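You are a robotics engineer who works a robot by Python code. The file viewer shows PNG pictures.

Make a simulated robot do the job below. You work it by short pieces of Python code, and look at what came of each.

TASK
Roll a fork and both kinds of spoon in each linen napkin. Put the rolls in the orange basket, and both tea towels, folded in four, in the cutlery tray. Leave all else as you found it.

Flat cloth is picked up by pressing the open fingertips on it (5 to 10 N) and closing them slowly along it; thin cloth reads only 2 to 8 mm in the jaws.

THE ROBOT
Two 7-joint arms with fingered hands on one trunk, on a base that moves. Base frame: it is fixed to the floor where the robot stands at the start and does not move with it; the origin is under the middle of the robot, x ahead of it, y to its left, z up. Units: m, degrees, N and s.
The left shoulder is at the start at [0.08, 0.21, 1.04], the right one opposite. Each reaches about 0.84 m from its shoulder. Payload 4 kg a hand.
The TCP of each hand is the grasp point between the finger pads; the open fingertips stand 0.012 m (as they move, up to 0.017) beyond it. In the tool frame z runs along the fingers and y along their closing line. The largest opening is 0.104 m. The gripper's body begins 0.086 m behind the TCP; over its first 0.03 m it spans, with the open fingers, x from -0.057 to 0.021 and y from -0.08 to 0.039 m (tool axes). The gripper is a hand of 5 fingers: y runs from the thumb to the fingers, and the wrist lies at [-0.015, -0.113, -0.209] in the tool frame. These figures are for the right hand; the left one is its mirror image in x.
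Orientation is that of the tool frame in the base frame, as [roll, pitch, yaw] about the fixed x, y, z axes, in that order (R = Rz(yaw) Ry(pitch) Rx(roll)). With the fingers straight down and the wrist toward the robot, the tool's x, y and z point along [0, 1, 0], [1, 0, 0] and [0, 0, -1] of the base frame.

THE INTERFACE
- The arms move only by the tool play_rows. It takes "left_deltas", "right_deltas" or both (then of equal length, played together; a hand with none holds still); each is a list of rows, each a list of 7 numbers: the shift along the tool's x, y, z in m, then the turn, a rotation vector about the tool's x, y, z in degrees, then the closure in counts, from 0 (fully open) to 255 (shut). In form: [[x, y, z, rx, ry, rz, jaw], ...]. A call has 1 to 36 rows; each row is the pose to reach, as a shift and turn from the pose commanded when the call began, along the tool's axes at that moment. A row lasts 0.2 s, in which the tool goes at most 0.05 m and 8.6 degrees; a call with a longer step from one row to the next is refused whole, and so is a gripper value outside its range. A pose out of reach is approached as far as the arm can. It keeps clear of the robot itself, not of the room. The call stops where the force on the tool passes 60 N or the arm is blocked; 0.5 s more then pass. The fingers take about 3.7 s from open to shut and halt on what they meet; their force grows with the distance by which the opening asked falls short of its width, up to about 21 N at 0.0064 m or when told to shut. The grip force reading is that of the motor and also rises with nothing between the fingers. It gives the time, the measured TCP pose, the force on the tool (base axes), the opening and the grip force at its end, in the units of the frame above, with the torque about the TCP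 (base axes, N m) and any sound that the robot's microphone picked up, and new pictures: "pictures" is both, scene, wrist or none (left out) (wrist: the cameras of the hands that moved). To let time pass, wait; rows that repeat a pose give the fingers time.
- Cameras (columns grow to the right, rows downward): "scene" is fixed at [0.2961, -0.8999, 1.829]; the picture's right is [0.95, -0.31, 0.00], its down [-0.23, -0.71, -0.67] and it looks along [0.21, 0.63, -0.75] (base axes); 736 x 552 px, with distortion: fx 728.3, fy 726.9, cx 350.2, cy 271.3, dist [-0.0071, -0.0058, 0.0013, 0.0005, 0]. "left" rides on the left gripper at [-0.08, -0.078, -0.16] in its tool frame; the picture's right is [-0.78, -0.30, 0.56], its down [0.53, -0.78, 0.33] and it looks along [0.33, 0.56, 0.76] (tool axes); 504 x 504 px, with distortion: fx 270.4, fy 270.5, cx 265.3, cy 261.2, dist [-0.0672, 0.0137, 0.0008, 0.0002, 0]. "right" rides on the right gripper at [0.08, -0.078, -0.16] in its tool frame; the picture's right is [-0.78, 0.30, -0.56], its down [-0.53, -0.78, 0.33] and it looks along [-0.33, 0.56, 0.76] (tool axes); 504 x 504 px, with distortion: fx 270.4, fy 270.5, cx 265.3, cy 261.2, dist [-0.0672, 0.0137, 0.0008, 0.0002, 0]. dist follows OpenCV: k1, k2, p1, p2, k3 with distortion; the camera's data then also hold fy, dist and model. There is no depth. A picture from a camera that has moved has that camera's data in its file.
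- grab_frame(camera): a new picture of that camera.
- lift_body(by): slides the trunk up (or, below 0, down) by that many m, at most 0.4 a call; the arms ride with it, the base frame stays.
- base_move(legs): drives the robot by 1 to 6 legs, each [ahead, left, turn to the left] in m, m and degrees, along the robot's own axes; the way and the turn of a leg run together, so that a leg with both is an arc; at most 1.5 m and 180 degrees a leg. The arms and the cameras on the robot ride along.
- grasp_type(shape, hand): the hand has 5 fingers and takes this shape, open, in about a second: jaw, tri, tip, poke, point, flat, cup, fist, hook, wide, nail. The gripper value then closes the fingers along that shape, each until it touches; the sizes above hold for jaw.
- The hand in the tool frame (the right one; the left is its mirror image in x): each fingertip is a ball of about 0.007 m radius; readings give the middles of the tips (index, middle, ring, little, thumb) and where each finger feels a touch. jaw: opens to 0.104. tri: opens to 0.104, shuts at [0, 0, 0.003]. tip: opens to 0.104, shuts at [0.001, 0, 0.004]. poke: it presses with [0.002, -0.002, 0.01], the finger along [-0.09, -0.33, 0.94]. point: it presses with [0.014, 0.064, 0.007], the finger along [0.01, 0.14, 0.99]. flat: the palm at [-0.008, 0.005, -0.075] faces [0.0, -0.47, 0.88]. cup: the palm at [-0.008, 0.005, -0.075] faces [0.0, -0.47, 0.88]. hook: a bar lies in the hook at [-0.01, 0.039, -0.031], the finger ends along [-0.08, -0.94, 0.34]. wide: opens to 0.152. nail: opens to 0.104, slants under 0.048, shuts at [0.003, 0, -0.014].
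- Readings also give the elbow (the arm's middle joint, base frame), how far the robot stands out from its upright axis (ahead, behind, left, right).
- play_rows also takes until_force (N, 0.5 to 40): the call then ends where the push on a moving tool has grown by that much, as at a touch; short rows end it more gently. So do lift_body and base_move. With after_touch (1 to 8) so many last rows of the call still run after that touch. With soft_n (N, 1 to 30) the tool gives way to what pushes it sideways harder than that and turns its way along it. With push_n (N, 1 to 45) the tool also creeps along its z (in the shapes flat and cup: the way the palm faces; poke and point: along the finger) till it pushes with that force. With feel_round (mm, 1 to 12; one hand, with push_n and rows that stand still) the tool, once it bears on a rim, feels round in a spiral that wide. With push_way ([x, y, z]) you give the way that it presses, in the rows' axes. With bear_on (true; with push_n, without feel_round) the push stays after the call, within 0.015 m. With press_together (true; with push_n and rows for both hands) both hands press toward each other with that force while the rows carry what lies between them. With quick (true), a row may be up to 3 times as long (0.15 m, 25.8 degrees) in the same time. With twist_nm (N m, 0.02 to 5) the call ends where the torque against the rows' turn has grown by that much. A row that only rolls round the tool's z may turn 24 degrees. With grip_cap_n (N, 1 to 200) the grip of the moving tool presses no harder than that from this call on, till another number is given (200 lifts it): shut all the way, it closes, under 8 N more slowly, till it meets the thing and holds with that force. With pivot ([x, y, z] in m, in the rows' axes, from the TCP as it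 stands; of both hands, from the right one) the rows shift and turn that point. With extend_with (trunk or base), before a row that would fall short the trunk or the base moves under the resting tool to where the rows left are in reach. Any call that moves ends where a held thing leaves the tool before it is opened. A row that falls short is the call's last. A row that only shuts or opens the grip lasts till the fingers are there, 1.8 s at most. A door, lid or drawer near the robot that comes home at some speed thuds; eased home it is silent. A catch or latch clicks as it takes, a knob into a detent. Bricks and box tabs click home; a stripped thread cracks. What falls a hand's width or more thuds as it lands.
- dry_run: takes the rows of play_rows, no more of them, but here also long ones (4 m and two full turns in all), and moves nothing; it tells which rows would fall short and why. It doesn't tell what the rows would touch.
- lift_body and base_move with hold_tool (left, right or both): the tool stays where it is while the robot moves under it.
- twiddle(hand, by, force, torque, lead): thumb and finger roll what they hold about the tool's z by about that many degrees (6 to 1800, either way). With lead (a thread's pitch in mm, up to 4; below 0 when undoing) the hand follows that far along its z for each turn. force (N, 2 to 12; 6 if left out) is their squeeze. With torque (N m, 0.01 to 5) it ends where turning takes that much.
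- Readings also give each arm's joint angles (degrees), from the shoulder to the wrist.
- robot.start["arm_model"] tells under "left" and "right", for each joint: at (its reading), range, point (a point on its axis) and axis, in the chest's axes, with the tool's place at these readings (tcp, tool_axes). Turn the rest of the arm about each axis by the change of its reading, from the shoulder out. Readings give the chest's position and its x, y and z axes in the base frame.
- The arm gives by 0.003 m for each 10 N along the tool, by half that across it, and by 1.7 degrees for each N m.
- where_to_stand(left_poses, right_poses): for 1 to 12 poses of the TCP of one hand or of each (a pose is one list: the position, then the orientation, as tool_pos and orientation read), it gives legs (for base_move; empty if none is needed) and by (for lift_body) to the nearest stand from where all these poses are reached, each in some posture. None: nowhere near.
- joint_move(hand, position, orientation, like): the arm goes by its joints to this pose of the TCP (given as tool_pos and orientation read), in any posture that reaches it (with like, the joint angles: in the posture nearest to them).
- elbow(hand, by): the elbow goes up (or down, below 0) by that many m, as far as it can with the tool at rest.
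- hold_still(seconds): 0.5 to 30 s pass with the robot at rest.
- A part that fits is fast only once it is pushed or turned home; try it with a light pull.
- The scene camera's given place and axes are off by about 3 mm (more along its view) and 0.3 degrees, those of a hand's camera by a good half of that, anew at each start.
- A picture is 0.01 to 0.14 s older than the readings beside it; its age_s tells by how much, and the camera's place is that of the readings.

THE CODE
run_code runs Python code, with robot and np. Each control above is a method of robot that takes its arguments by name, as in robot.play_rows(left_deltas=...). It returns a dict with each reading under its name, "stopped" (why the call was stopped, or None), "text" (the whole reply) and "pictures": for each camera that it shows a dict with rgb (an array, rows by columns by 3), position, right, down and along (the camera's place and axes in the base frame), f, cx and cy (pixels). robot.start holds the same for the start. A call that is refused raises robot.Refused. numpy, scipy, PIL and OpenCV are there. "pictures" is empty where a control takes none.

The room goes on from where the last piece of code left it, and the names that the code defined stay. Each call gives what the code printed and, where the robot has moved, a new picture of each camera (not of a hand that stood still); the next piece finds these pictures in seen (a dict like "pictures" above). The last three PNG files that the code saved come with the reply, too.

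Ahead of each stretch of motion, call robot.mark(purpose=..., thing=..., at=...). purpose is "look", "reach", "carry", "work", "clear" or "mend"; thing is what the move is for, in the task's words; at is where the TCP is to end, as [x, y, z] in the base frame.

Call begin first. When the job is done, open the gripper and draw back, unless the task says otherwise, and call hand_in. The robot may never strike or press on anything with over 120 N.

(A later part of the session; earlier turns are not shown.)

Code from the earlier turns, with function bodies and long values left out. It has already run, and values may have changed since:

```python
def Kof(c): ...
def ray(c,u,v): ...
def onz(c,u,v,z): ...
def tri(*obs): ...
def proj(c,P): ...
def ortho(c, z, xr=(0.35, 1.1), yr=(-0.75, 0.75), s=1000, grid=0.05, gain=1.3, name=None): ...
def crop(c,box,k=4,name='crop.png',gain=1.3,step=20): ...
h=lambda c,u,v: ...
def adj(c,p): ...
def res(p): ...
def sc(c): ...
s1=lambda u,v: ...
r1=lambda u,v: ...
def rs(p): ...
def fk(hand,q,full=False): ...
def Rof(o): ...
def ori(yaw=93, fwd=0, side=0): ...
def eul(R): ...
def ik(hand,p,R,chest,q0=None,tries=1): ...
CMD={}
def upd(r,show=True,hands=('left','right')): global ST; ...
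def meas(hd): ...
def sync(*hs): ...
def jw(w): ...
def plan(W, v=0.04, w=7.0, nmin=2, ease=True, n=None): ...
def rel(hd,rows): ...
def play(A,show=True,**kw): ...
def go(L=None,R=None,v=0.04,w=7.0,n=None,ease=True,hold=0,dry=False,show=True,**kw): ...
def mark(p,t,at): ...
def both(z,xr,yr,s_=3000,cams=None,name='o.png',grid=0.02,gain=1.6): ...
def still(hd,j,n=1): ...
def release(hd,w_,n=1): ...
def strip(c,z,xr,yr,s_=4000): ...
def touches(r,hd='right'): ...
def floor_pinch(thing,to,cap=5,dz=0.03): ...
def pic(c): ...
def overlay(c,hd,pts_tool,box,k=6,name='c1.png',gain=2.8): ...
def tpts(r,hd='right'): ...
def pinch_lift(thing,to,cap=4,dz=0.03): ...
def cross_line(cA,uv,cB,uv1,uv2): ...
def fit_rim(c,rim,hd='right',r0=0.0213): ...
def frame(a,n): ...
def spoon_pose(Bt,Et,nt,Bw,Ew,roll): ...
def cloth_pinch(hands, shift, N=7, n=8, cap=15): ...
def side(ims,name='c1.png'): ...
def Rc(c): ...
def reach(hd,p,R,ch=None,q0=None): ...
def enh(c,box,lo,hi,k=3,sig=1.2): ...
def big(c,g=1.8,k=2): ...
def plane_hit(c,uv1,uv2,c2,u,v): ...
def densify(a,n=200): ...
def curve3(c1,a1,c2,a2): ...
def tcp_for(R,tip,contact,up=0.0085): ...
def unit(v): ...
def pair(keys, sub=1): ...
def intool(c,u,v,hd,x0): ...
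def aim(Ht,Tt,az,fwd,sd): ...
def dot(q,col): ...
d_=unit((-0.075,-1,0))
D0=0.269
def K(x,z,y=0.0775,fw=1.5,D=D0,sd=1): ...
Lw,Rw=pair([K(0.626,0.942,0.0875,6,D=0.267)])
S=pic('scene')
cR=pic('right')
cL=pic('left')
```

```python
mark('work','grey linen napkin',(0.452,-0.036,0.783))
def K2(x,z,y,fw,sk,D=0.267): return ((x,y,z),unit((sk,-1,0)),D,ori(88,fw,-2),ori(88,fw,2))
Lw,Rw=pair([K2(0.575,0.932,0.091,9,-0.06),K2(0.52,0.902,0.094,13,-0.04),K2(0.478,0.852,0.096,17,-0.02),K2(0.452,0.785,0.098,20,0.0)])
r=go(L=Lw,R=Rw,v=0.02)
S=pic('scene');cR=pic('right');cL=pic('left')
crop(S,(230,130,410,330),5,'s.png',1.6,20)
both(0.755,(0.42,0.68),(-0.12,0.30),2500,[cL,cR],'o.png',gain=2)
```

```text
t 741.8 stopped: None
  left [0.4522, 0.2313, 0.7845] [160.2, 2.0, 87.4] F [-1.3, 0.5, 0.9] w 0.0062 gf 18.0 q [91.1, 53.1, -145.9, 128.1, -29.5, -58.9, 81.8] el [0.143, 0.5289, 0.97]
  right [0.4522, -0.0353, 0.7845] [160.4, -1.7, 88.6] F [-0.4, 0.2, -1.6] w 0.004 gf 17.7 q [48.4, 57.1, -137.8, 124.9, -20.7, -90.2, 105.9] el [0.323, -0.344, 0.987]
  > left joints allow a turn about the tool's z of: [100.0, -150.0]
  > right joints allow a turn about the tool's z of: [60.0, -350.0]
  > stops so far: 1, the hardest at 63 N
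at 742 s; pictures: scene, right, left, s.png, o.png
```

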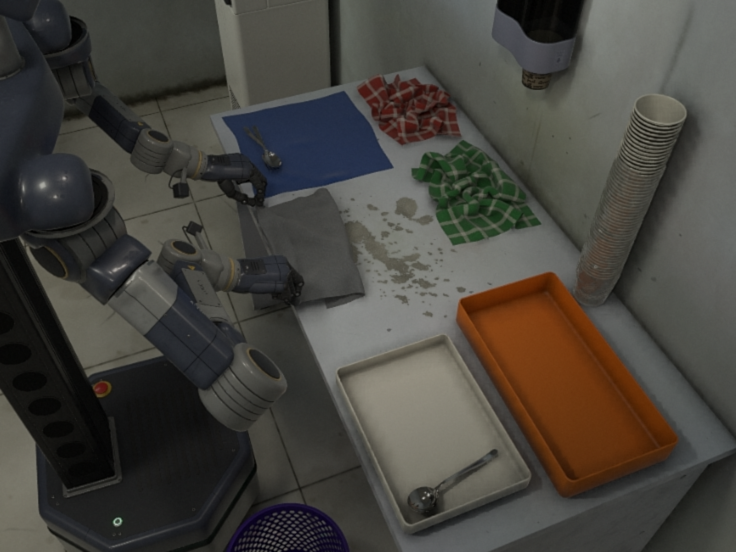

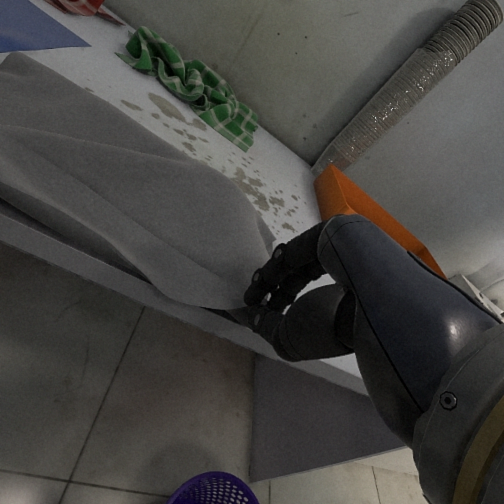

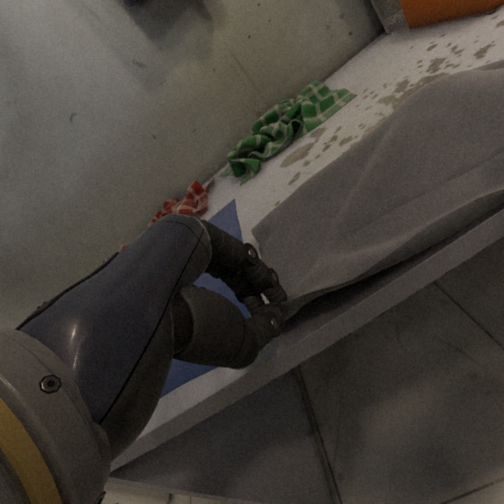

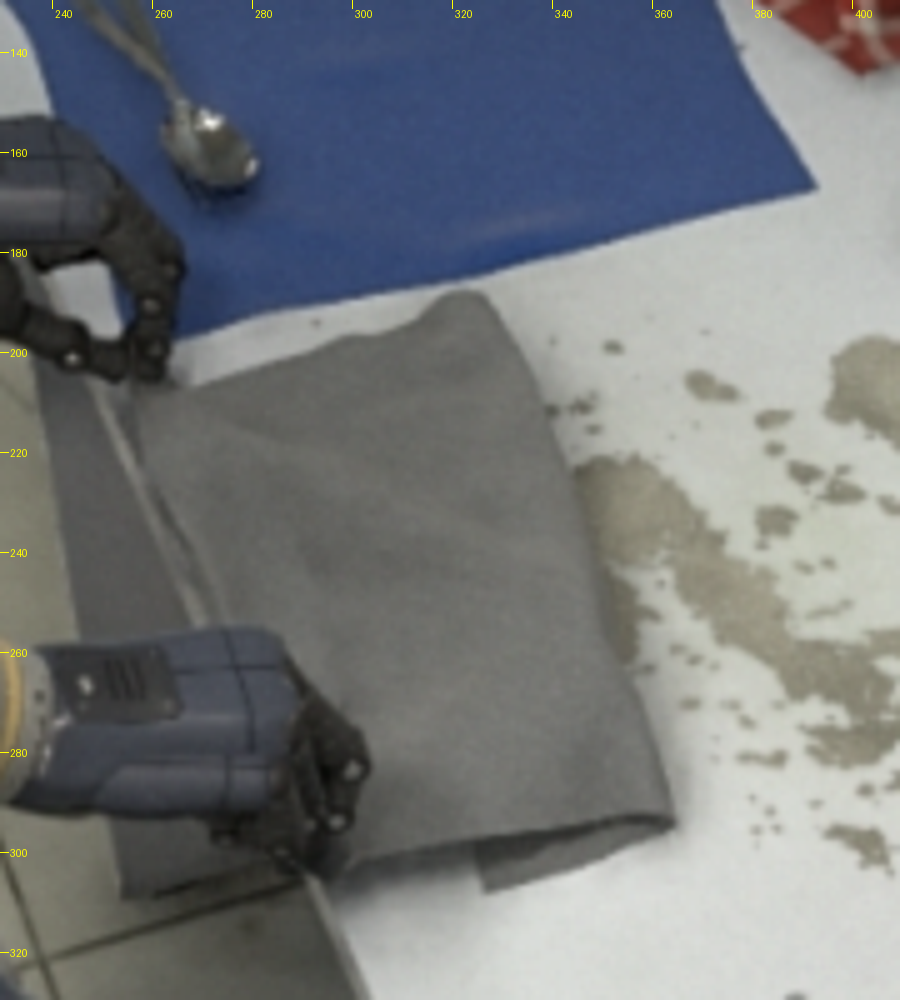

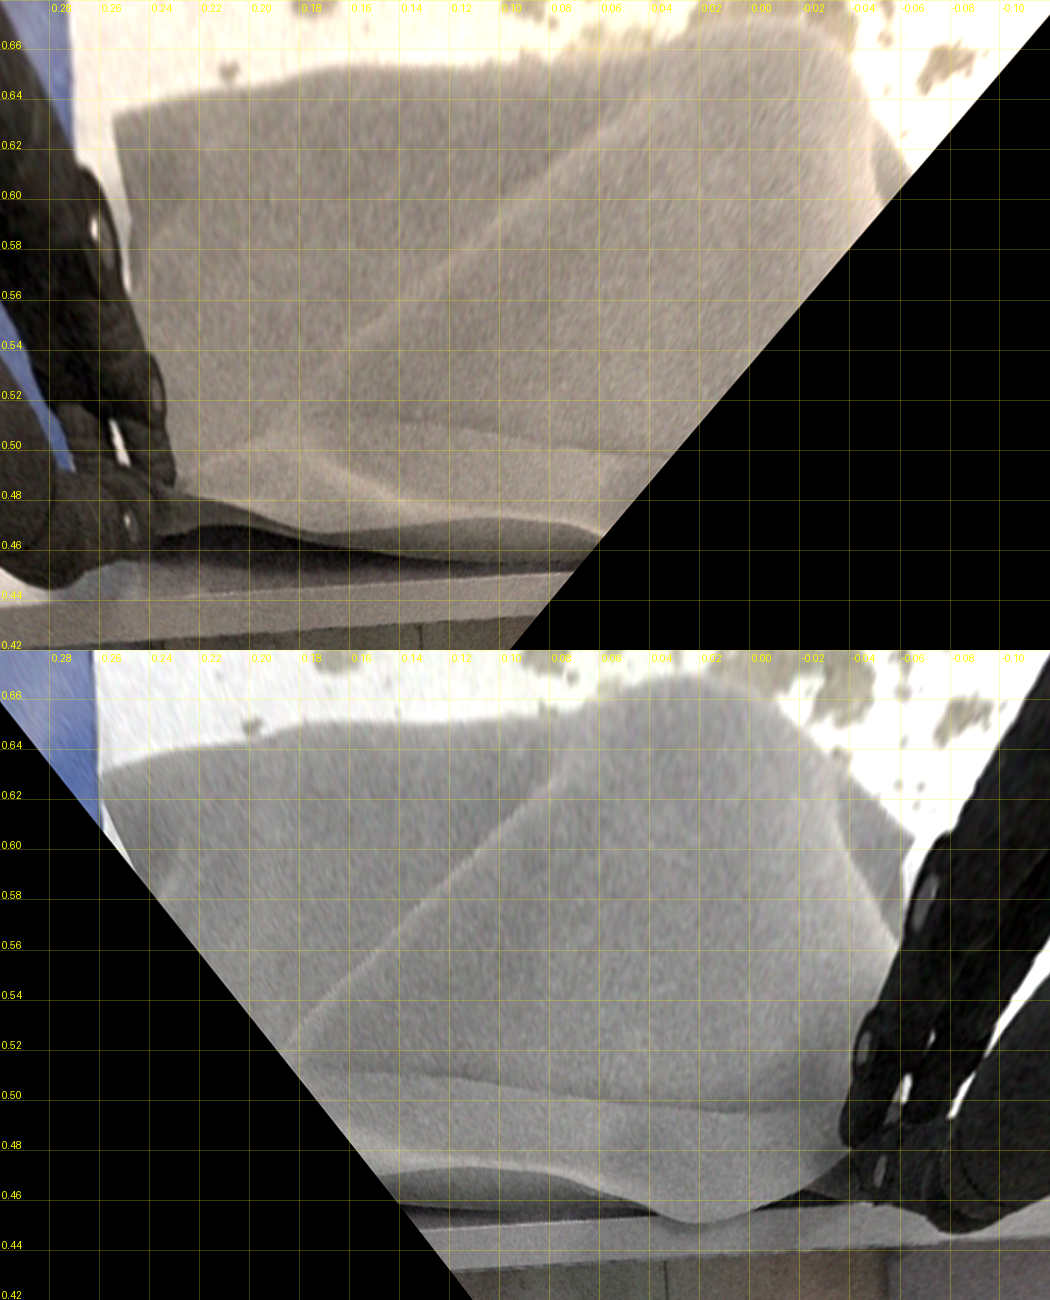

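```python
sync();pl,pr=CMD['left'][0],CMD['right'][0]
mark('clear','grey linen napkin',(0.45,-0.04,0.81))
r=go(L=[(pl+[-0.004,0,-0.006],None,jw(0.03))],R=[(pr+[-0.004,0,-0.006],None,jw(0.03))],n=5,ease=False,show=False)
mark('reach','grey linen napkin',(0.553,-0.039,0.77))
r=go(L=[(pl+[-0.004,0.012,0.03],ori(88,16,-2),jw(0.034)),((0.52,0.24,0.825),ori(86,8,-2),None),((0.583,0.23,0.81),ori(85,1.5,-1),None)],
     R=[(pr+[-0.004,-0.012,0.03],ori(88,16,2),jw(0.034)),((0.505,-0.05,0.825),ori(86,8,2),None),((0.553,-0.04,0.81),ori(85,1.5,1),None)],v=0.025)
S=pic('scene');cR=pic('right');cL=pic('left')
crop(S,(230,130,410,330),5,'s.png',1.6,20)
a=ortho(cL,0.753,(0.44,0.68),(0.12,0.30),4000,0.01,2.0);b=ortho(cR,0.753,(0.44,0.68),(-0.12,0.06),4000,0.01,2.0)
side([a,b],'a.png')
```

```text
t 745.8 stopped: None
  left [0.5843, 0.2302, 0.8121] [178.2, 0.9, 84.8] F [-0.1, -0.5, 1.4] w 0.0312 gf 0.0 q [51.5, 76.6, -106.7, 106.4, 36.0, -57.7, 67.9] el [0.327, 0.521, 1.073]
  right [0.5526, -0.04, 0.8111] [178.1, -1.2, 85.1] F [0.3, -1.9, -0.7] w 0.033 gf 0.1 q [41.8, 67.4, -103.1, 110.8, 25.7, -78.6, 83.0] el [0.355, -0.341, 1.026]
  > left joints allow a turn about the tool's z of: [30.0, -130.0]
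  > right joints allow a turn about the tool's z of: [100.0, -50.0]
  > stops so far: 1, the hardest at 63 N
at 746 s; pictures: scene, right, left, s.png, a.png
```

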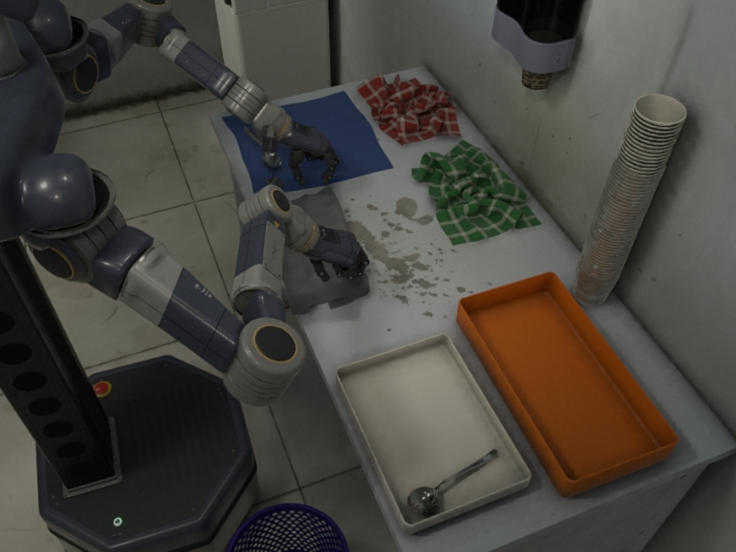

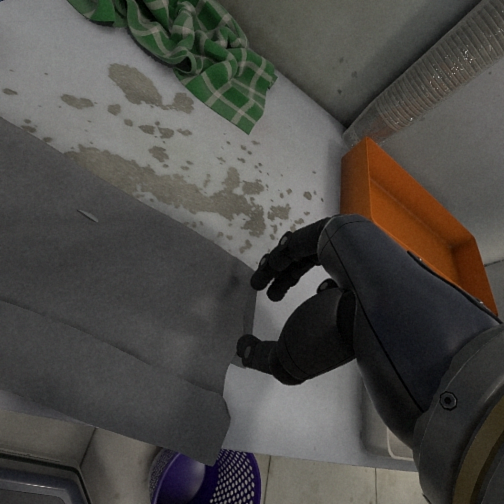

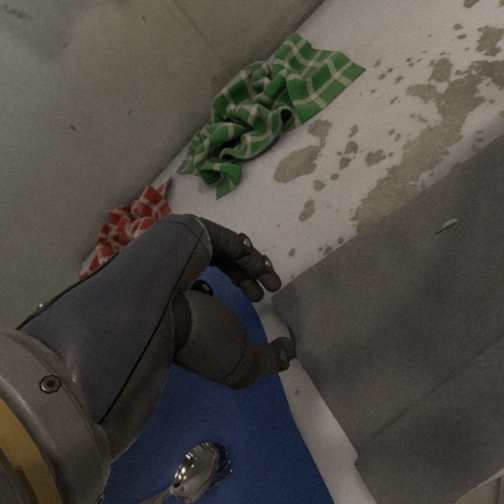

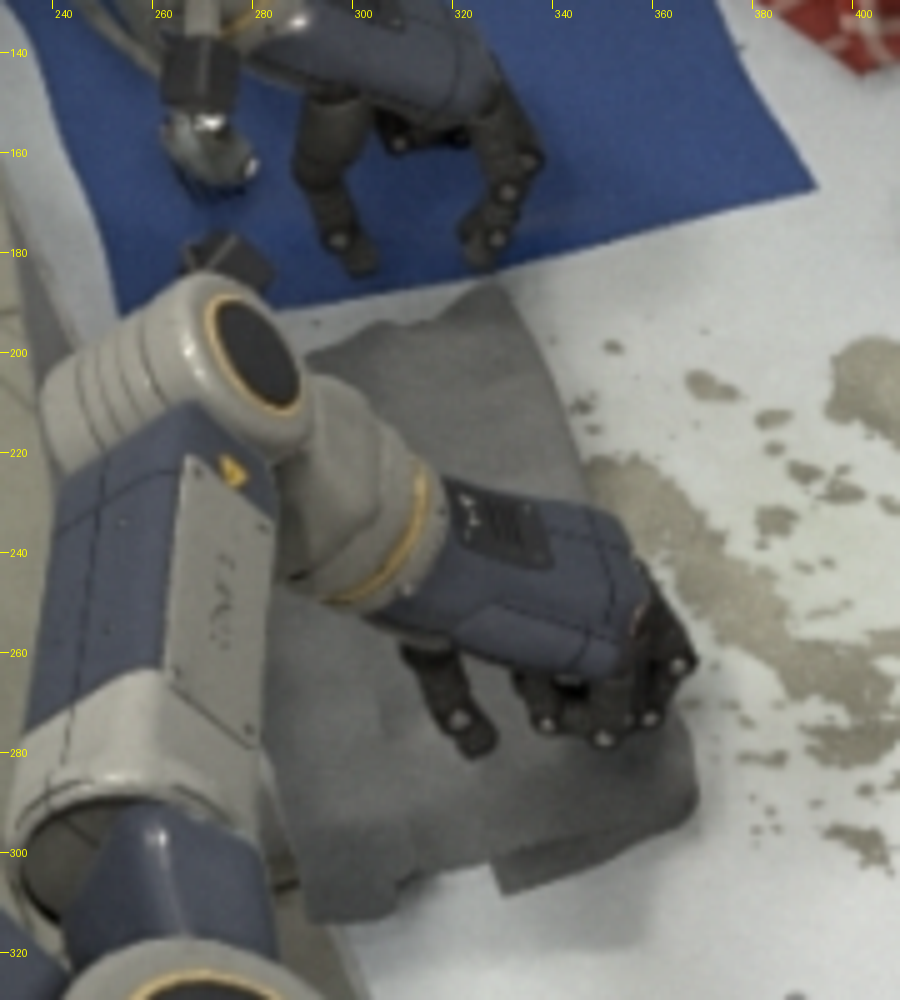

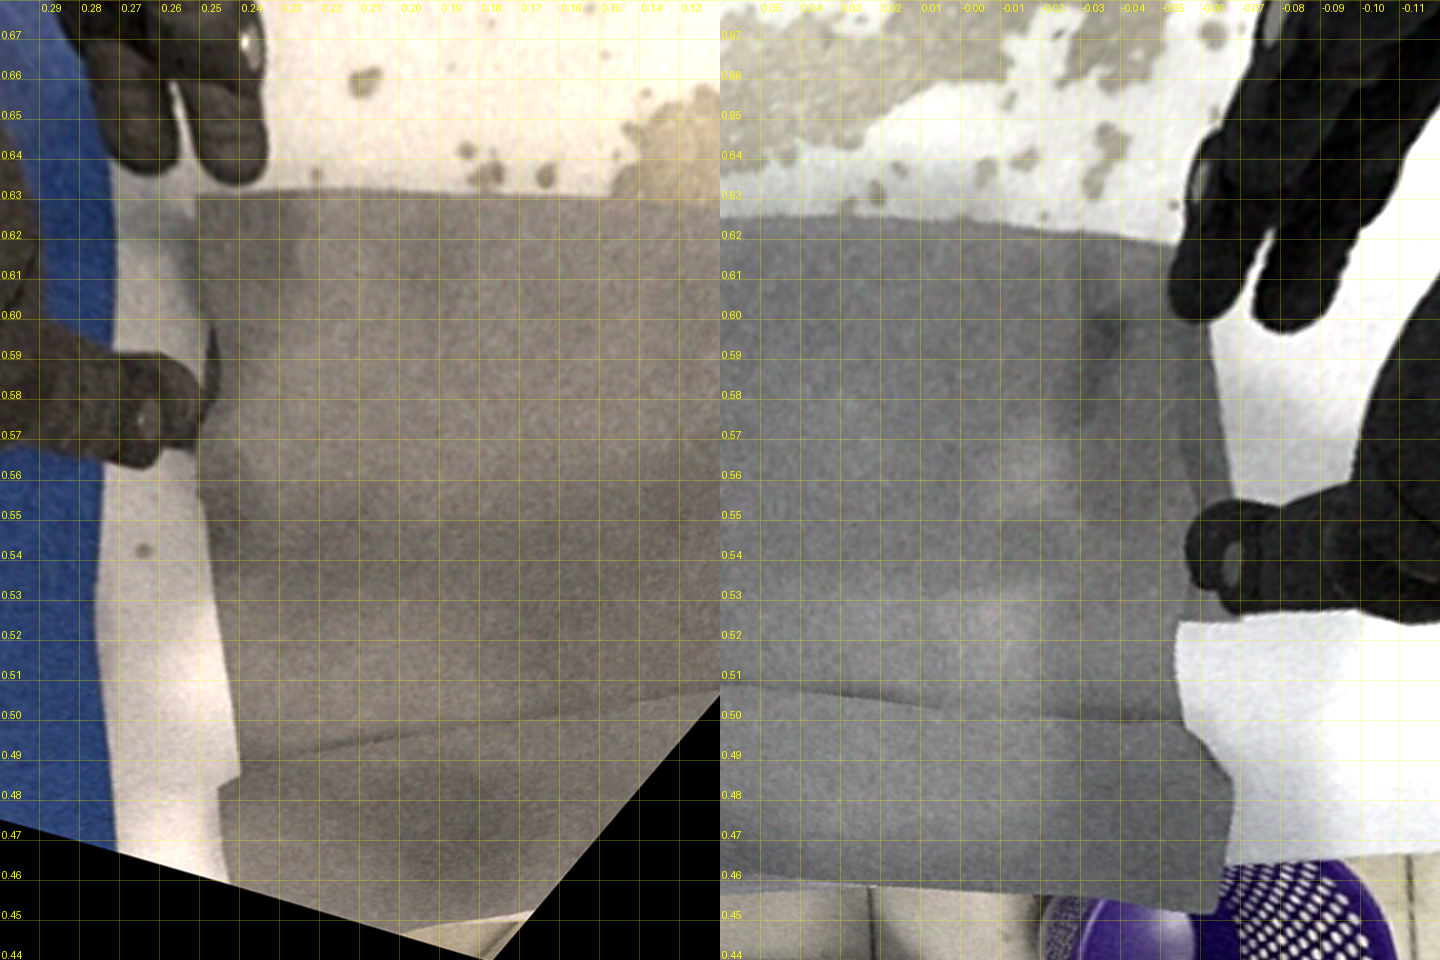

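```python
side([crop(cL,(405,190,495,260),9,None,2.2,10),crop(cR,(45,180,135,250),9,None,2.2,10)],'a.png')
print(tri((cL,436,233),(cR,77,209)),tri((cL,457,220),(cR,98,221)))
```

```text
(array([0.5854, 0.1042, 0.7606]), [0.0001, 0.0001]) (array([0.5843, 0.0876, 0.7608]), [0.0002, 0.0002])
at 746 s; pictures: a.png
```

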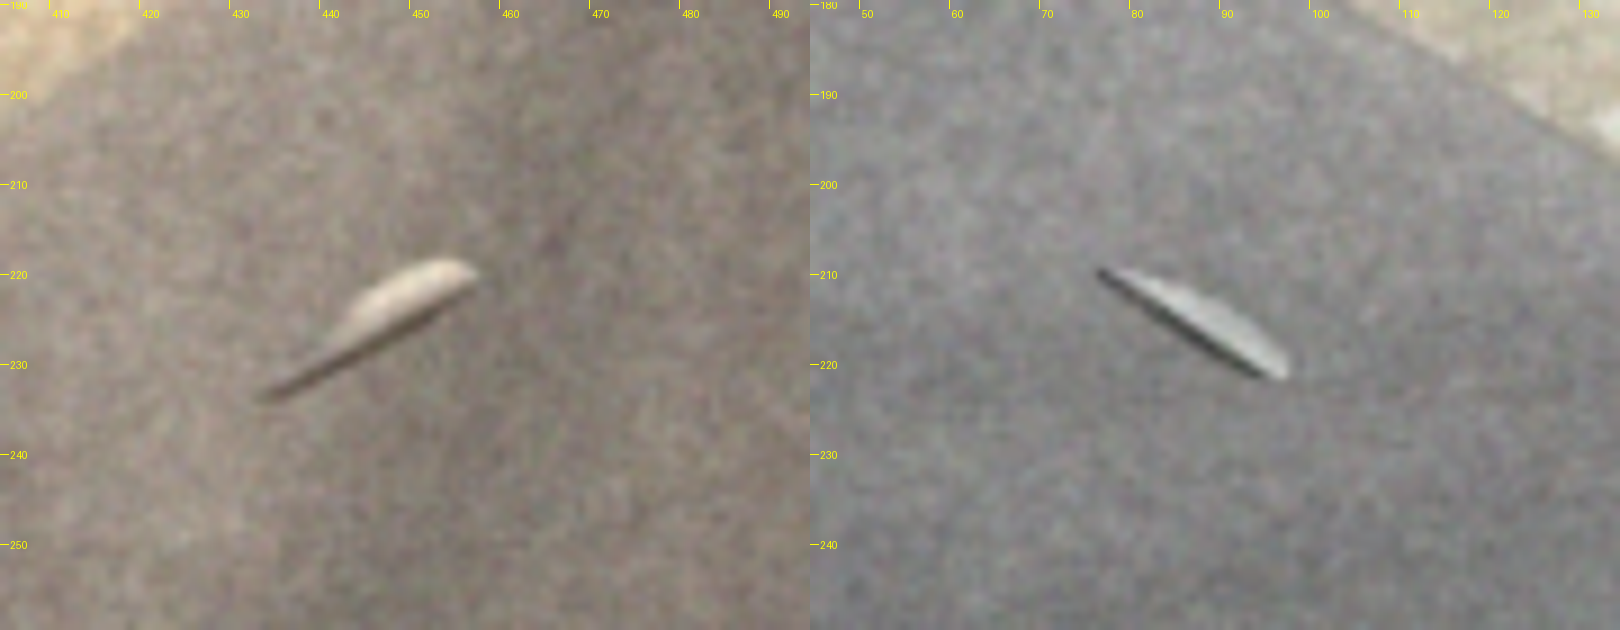

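```python
r=go(L=[((0.588,0.2295,0.785),ori(86,1.5,-1),jw(0.041)),((0.5885,0.2295,0.7675),ori(86,1.5,-1),jw(0.041))],
     R=[((0.562,-0.038,0.785),ori(86,1.5,1),jw(0.041)),((0.5625,-0.0375,0.7675),ori(86,1.5,1),jw(0.041))],v=0.012,until_force=6)
if not r['stopped']:
    r=cloth_pinch(['left','right'],(0,0,0),N=10,n=11,cap=18)
S=pic('scene');cR=pic('right');cL=pic('left')
side([crop(cL,(200,160,504,460),3,None,2.2,20),crop(cR,(30,160,334,460),3,None,2.2,20)],'a.png')
crop(S,(230,130,410,330),5,'s.png',1.6,20)
```

```text
t 748.0 stopped: None
  left [0.5897, 0.2293, 0.7691] [178.3, 1.0, 85.8] F [-1.5, 1.3, 1.1] w 0.04 gf 0.0 q [50.3, 71.2, -110.4, 101.3, 29.6, -54.8, 70.0] el [0.327, 0.512, 1.047]
  right [0.5619, -0.0377, 0.7685] [178.3, -1.1, 86.0] F [0.0, 0.2, -0.6] w 0.0407 gf 0.1 q [41.4, 63.8, -107.4, 104.7, 21.1, -72.4, 83.3] el [0.352, -0.334, 1.009]
  > left joints allow a turn about the tool's z of: [30.0, -130.0]
  > right joints allow a turn about the tool's z of: [110.0, -50.0]
  > stops so far: 1, the hardest at 63 N
t 749.2 stopped: None
  left [0.5897, 0.2291, 0.7633] [178.5, 1.0, 85.8] F [-1.6, -0.2, 11.1] w 0.0409 gf 0.0 q [50.0, 70.4, -110.7, 100.0, 29.3, -54.1, 69.7] el [0.328, 0.51, 1.043]
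  right [0.5624, -0.0367, 0.763] [178.4, -1.3, 86.1] F [-0.1, -0.2, 10.5] w 0.042 gf 0.0 q [41.3, 63.0, -107.7, 103.5, 20.6, -71.3, 83.0] el [0.351, -0.333, 1.006]
  > left_mean force: [-1.3, 0.03, 5.24]
  > right_mean force: [-0.46, -0.04, 6.02]
  > left joints allow a turn about the tool's z of: [30.0, -140.0]
  > right joints allow a turn about the tool's z of: [110.0, -60.0]
  > stops so far: 1, the hardest at 63 N
t 754.7 stopped: None
  left [0.5908, 0.2287, 0.7609] [177.9, 1.1, 85.8] F [0.0, -0.1, 9.5] w 0.0108 gf 17.7 q [50.3, 69.5, -110.8, 99.8, 27.9, -53.8, 70.0] el [0.326, 0.51, 1.038]
  right [0.5641, -0.0368, 0.7612] [177.6, -1.3, 86.2] F [0.3, -0.5, 11.2] w 0.0092 gf 18.1 q [41.4, 62.4, -108.0, 103.2, 19.2, -71.0, 83.3] el [0.35, -0.332, 1.003]
  > left_mean force: [-0.29, -0.26, 9.34]
  > right_mean force: [0.43, -0.64, 9.5]
  > left joints allow a turn about the tool's z of: [30.0, -140.0]
  > right joints allow a turn about the tool's z of: [110.0, -60.0]
  > stops so far: 1, the hardest at 63 N
left [[-0.0077, 0.0108, 0.0023], [0.0099, 0.0108, 0.002], [0.025, -0.0033, -0.0663], [0.0369, -0.0056, -0.0698], [-0.0009, -0.0042, 0.0001]]
right [[0.0081, 0.011, 0.0029], [-0.0083, 0.0098, 0.0022], [-0.0248, -0.0051, -0.0645], [-0.0369, -0.0049, -0.0703], [0.0028, -0.0044, 0.0012]]
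at 755 s; pictures: scene, right, left, a.png, s.png
```

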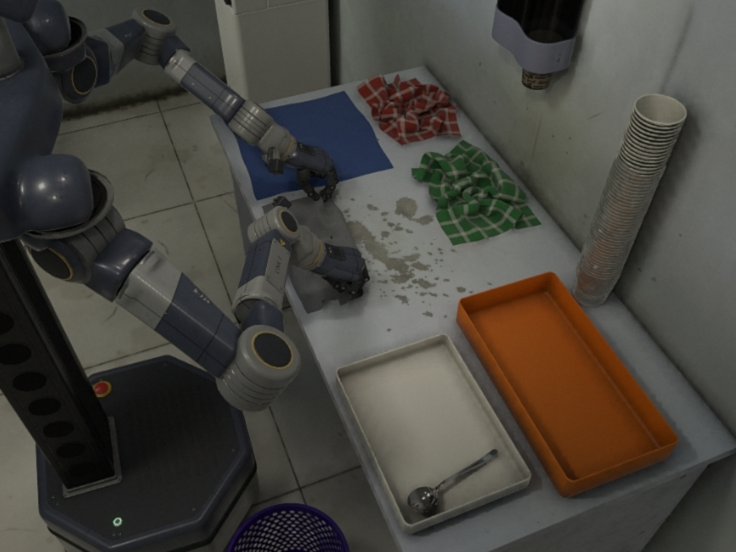

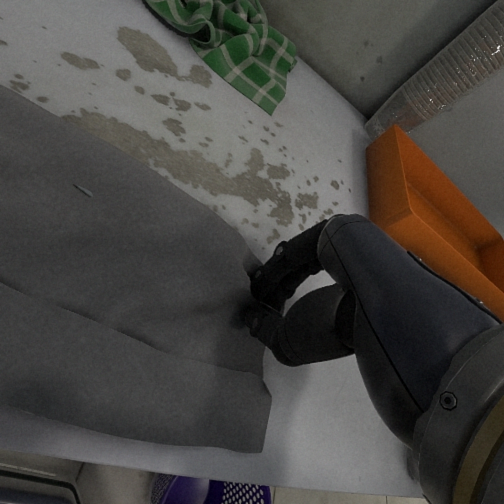

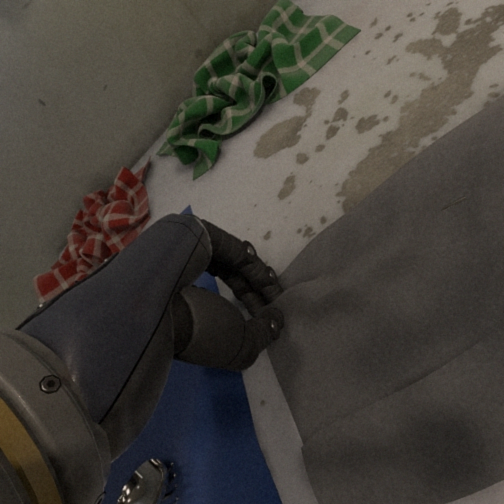

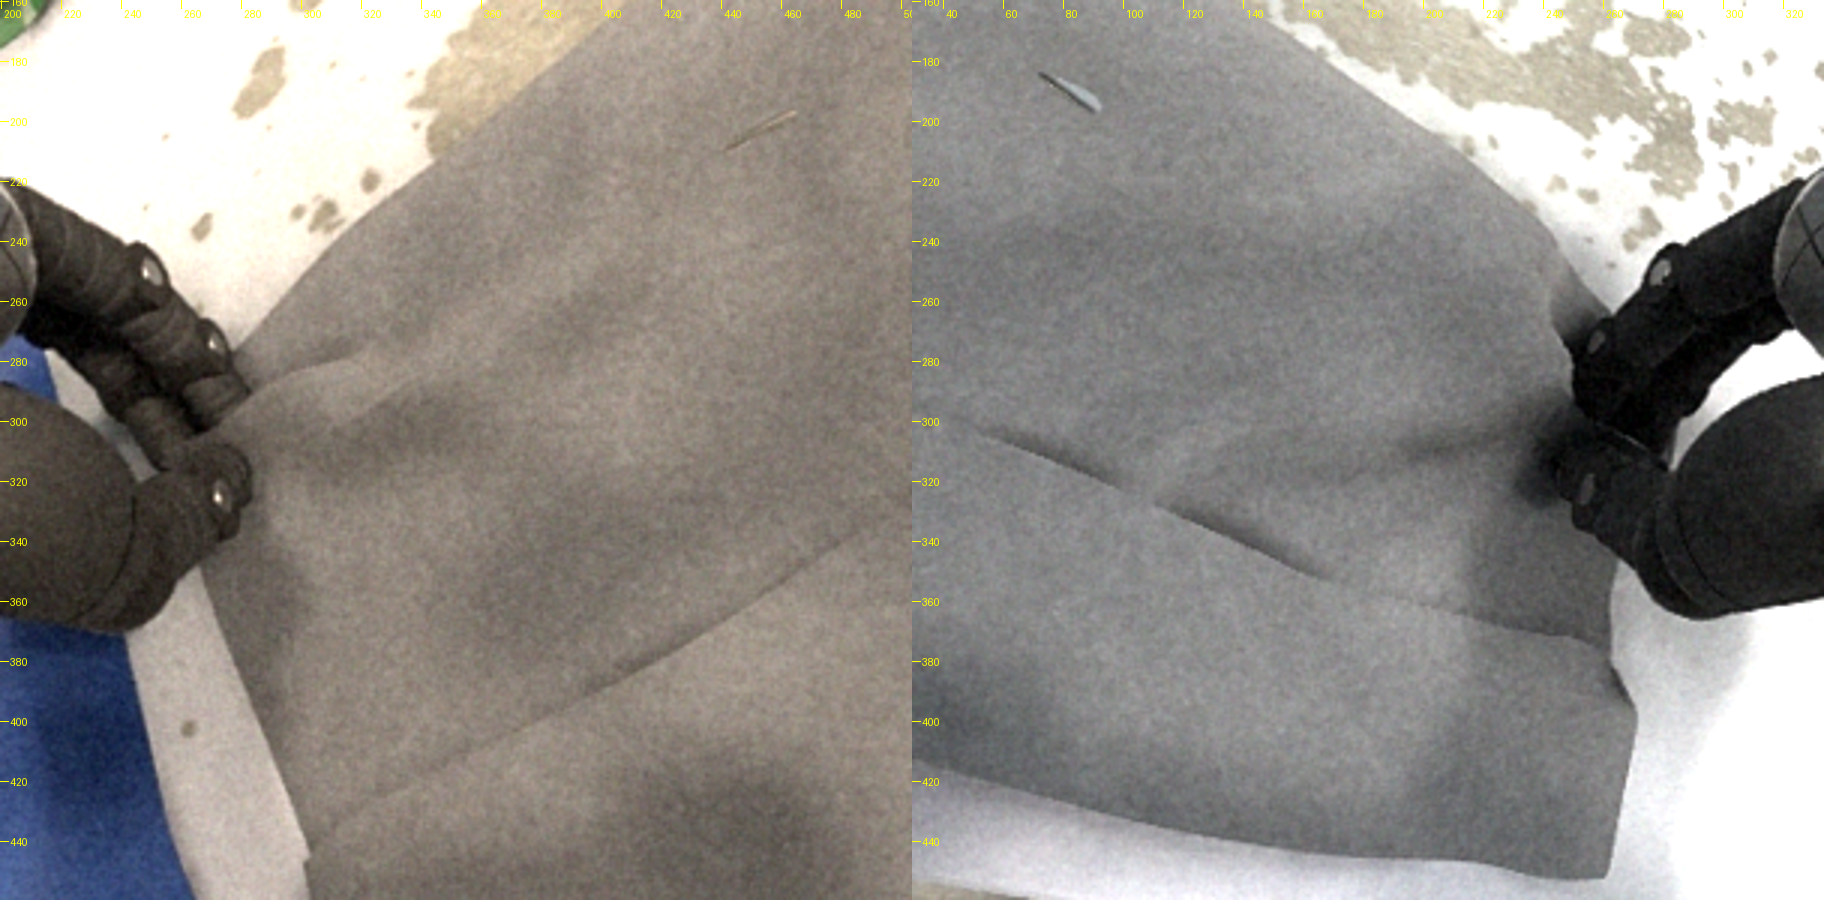

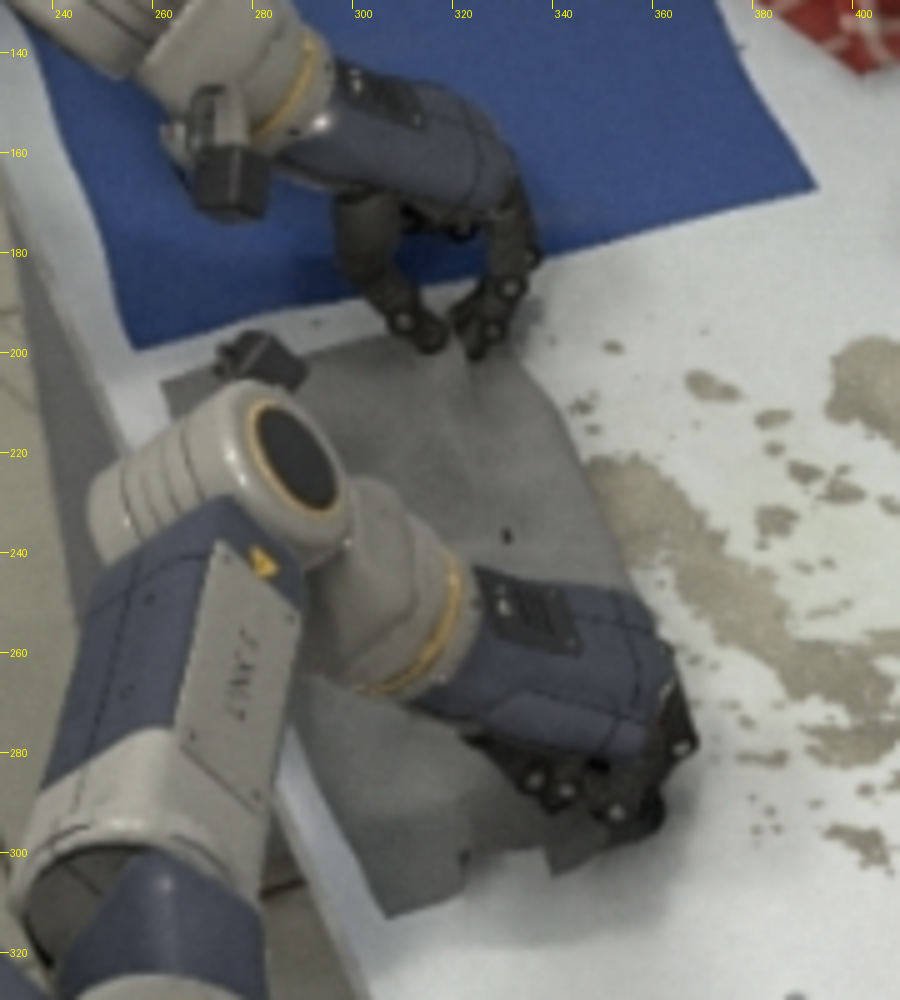

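```python
pl,pr=CMD['left'][0],CMD['right'][0]
mark('work','grey linen napkin',(0.585,-0.035,0.83))
r=go(L=[(pl+[0.002,-0.001,0.02],None,255),((0.606,0.224,0.83),ori(87,-2,-1),255)],R=[(pr+[0.002,0.001,0.02],None,255),((0.586,-0.035,0.83),ori(87,-2,1),255)],v=0.009)
sync()
S=pic('scene');cR=pic('right');cL=pic('left')
side([crop(cL,(200,160,504,460),3,None,2.2,20),crop(cR,(30,160,334,460),3,None,2.2,20)],'a.png')
crop(S,(240,130,420,330),5,'s.png',1.7,20)
```

```text
t 757.4 stopped: None
  left [0.6062, 0.2243, 0.8252] [-178.0, 0.7, 86.9] F [-0.2, -0.7, -0.8] w 0.0084 gf 18.1 q [45.9, 79.1, -101.8, 100.3, 45.7, -61.3, 64.1] el [0.35, 0.505, 1.084]
  right [0.5857, -0.0347, 0.8236] [-177.5, -1.1, 87.0] F [-1.4, 0.3, -2.5] w 0.0077 gf 17.7 q [37.8, 70.8, -96.2, 102.4, 37.1, -76.1, 74.0] el [0.373, -0.33, 1.04]
  > left joints allow a turn about the tool's z of: [190.0, -140.0]
  > right joints allow a turn about the tool's z of: [120.0, -210.0]
  > stops so far: 1, the hardest at 63 N
at 757 s; pictures: scene, right, left, a.png, s.png
```

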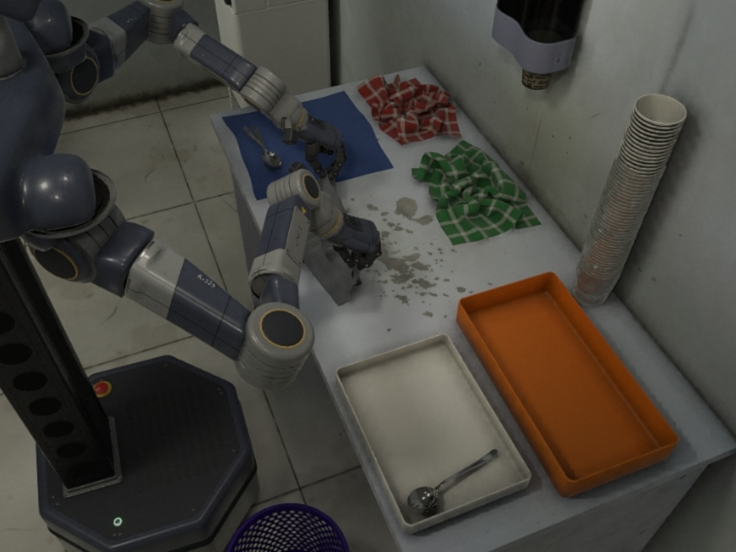

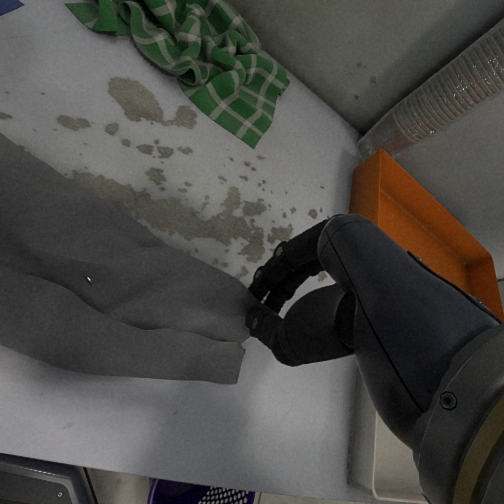

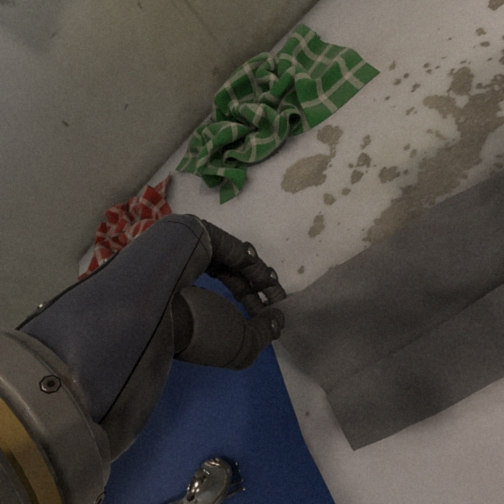

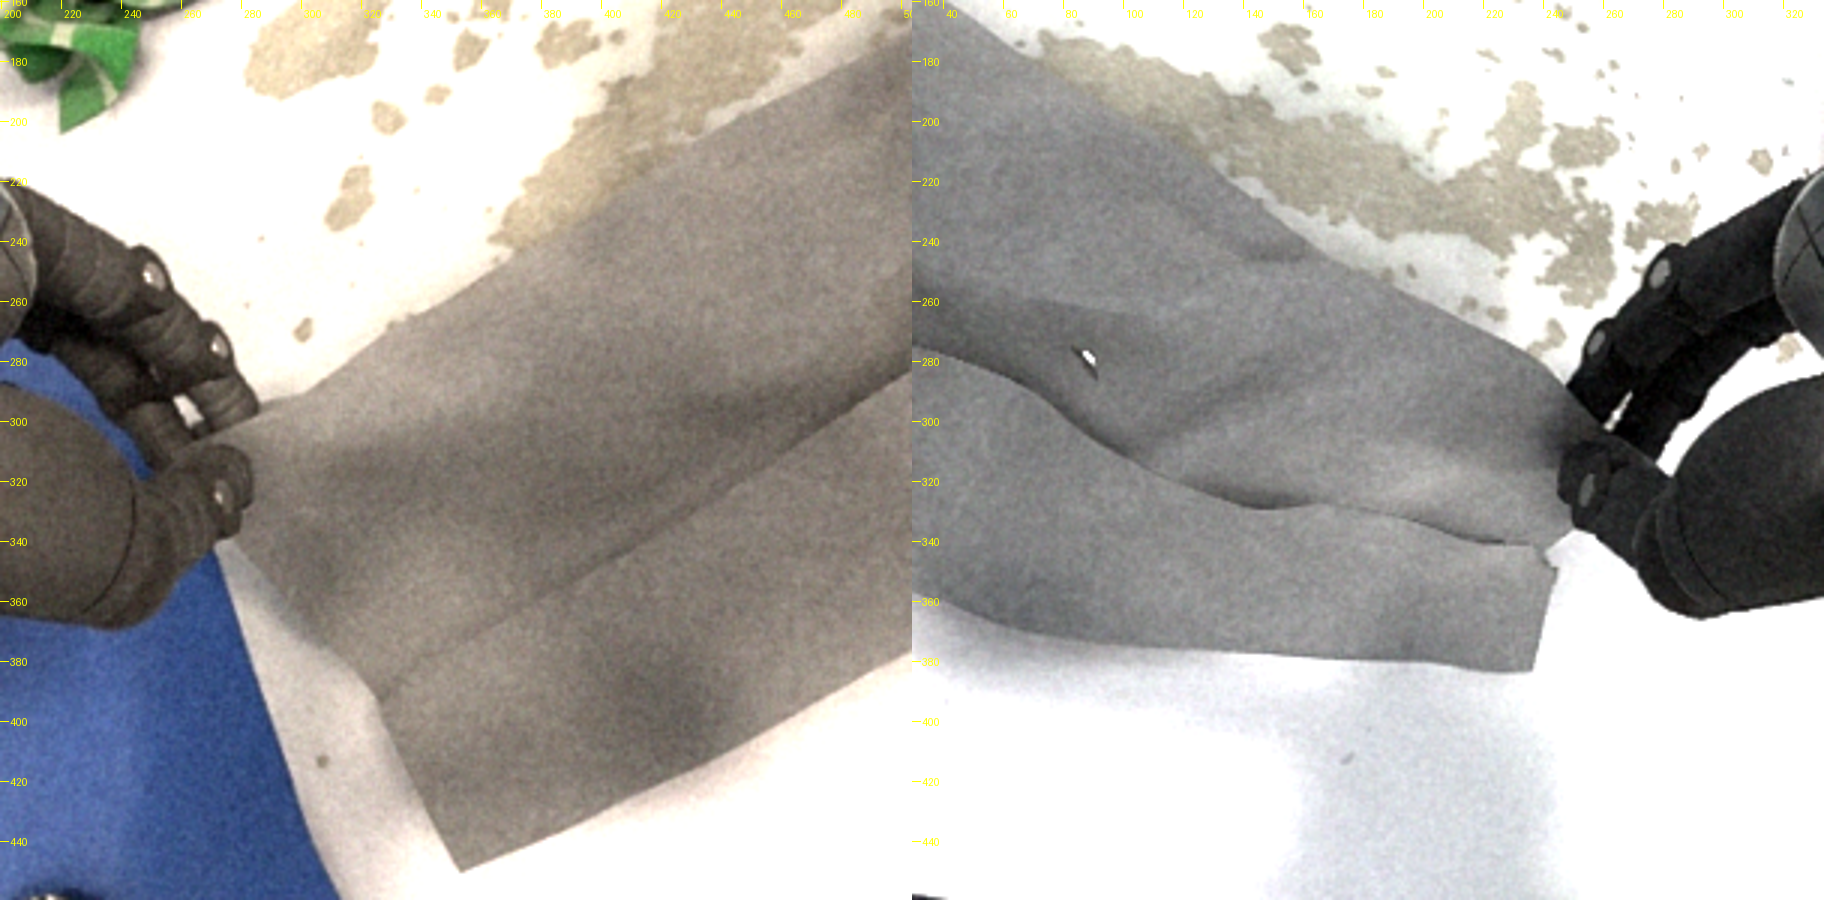

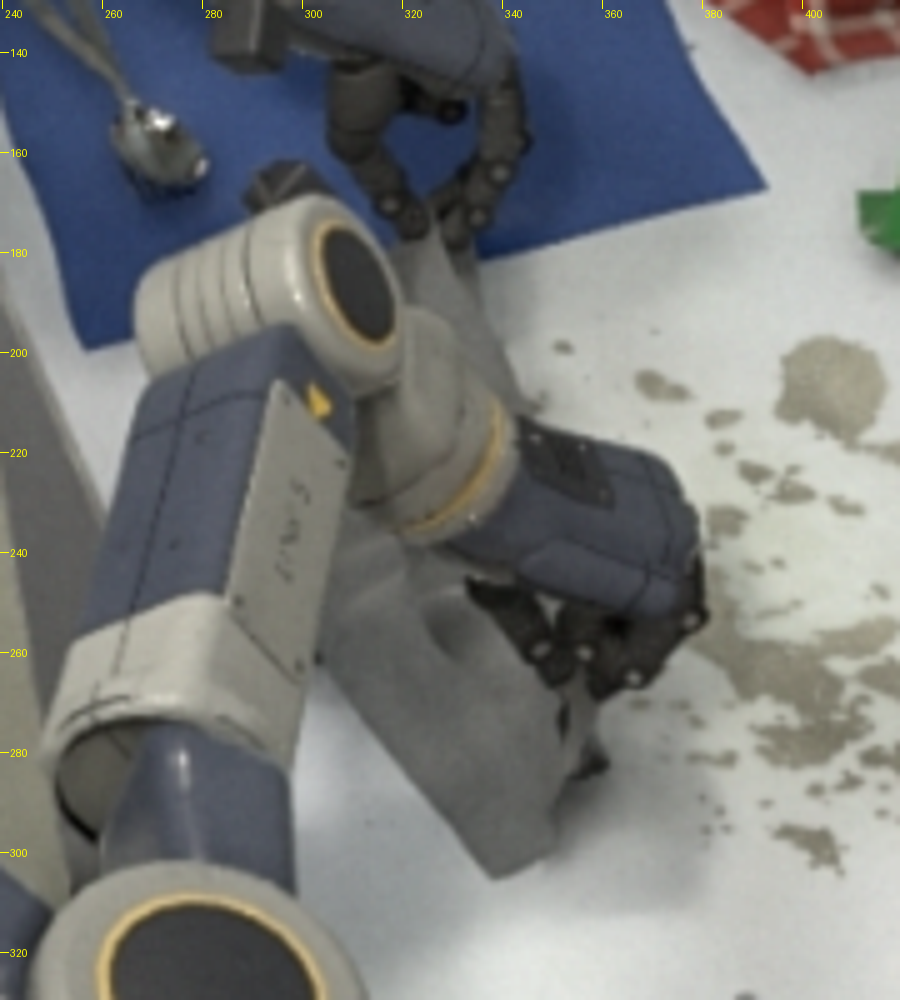

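```python
S=pic('scene');cR=pic('right');cL=pic('left')
for z in (0.76,0.77,0.78,0.79,0.80):print(z,onz(cR,88,279,z).round(3),proj(cL,onz(cR,88,279,z)).round(),proj(S,onz(cR,88,279,z)).round())
a=enh(cR,(0,120,300,420),30,110,3);b=enh(cL,(240,150,504,470),30,110,3)
side([b,a],'a.png')
enh(S,(285,225,385,315),50,150,10).save('s.png')
r=robot.hold_still(seconds=1.0);upd(r)
```

```text
0.76 [0.569 0.078 0.76 ] [[501. 262.]] [[330. 246.]]
0.77 [0.567 0.077 0.77 ] [[508. 258.]] [[329. 244.]]
0.78 [0.565 0.075 0.78 ] [[516. 255.]] [[328. 241.]]
0.79 [0.563 0.074 0.79 ] [[525. 251.]] [[327. 238.]]
0.8 [0.56  0.073 0.8  ] [[535. 246.]] [[326. 235.]]
t 758.5 stopped: None
  left [0.6062, 0.2243, 0.825] [-178.0, 0.7, 86.9] F [-0.2, -0.6, -0.7] w 0.0084 gf 18.6 q [45.9, 79.1, -101.8, 100.3, 45.6, -61.3, 64.2] el [0.35, 0.505, 1.084]
  right [0.5856, -0.0347, 0.8234] [-177.6, -1.0, 87.0] F [-1.5, 0.1, -2.4] w 0.0077 gf 17.9 q [37.8, 70.7, -96.2, 102.5, 37.0, -76.1, 74.1] el [0.373, -0.33, 1.04]
  > left_mean force: [-0.2, -0.62, -0.72]
  > right_mean force: [-1.32, 0.19, -2.22]
  > stops so far: 1, the hardest at 63 N
at 758 s; pictures: scene, a.png, s.png
```

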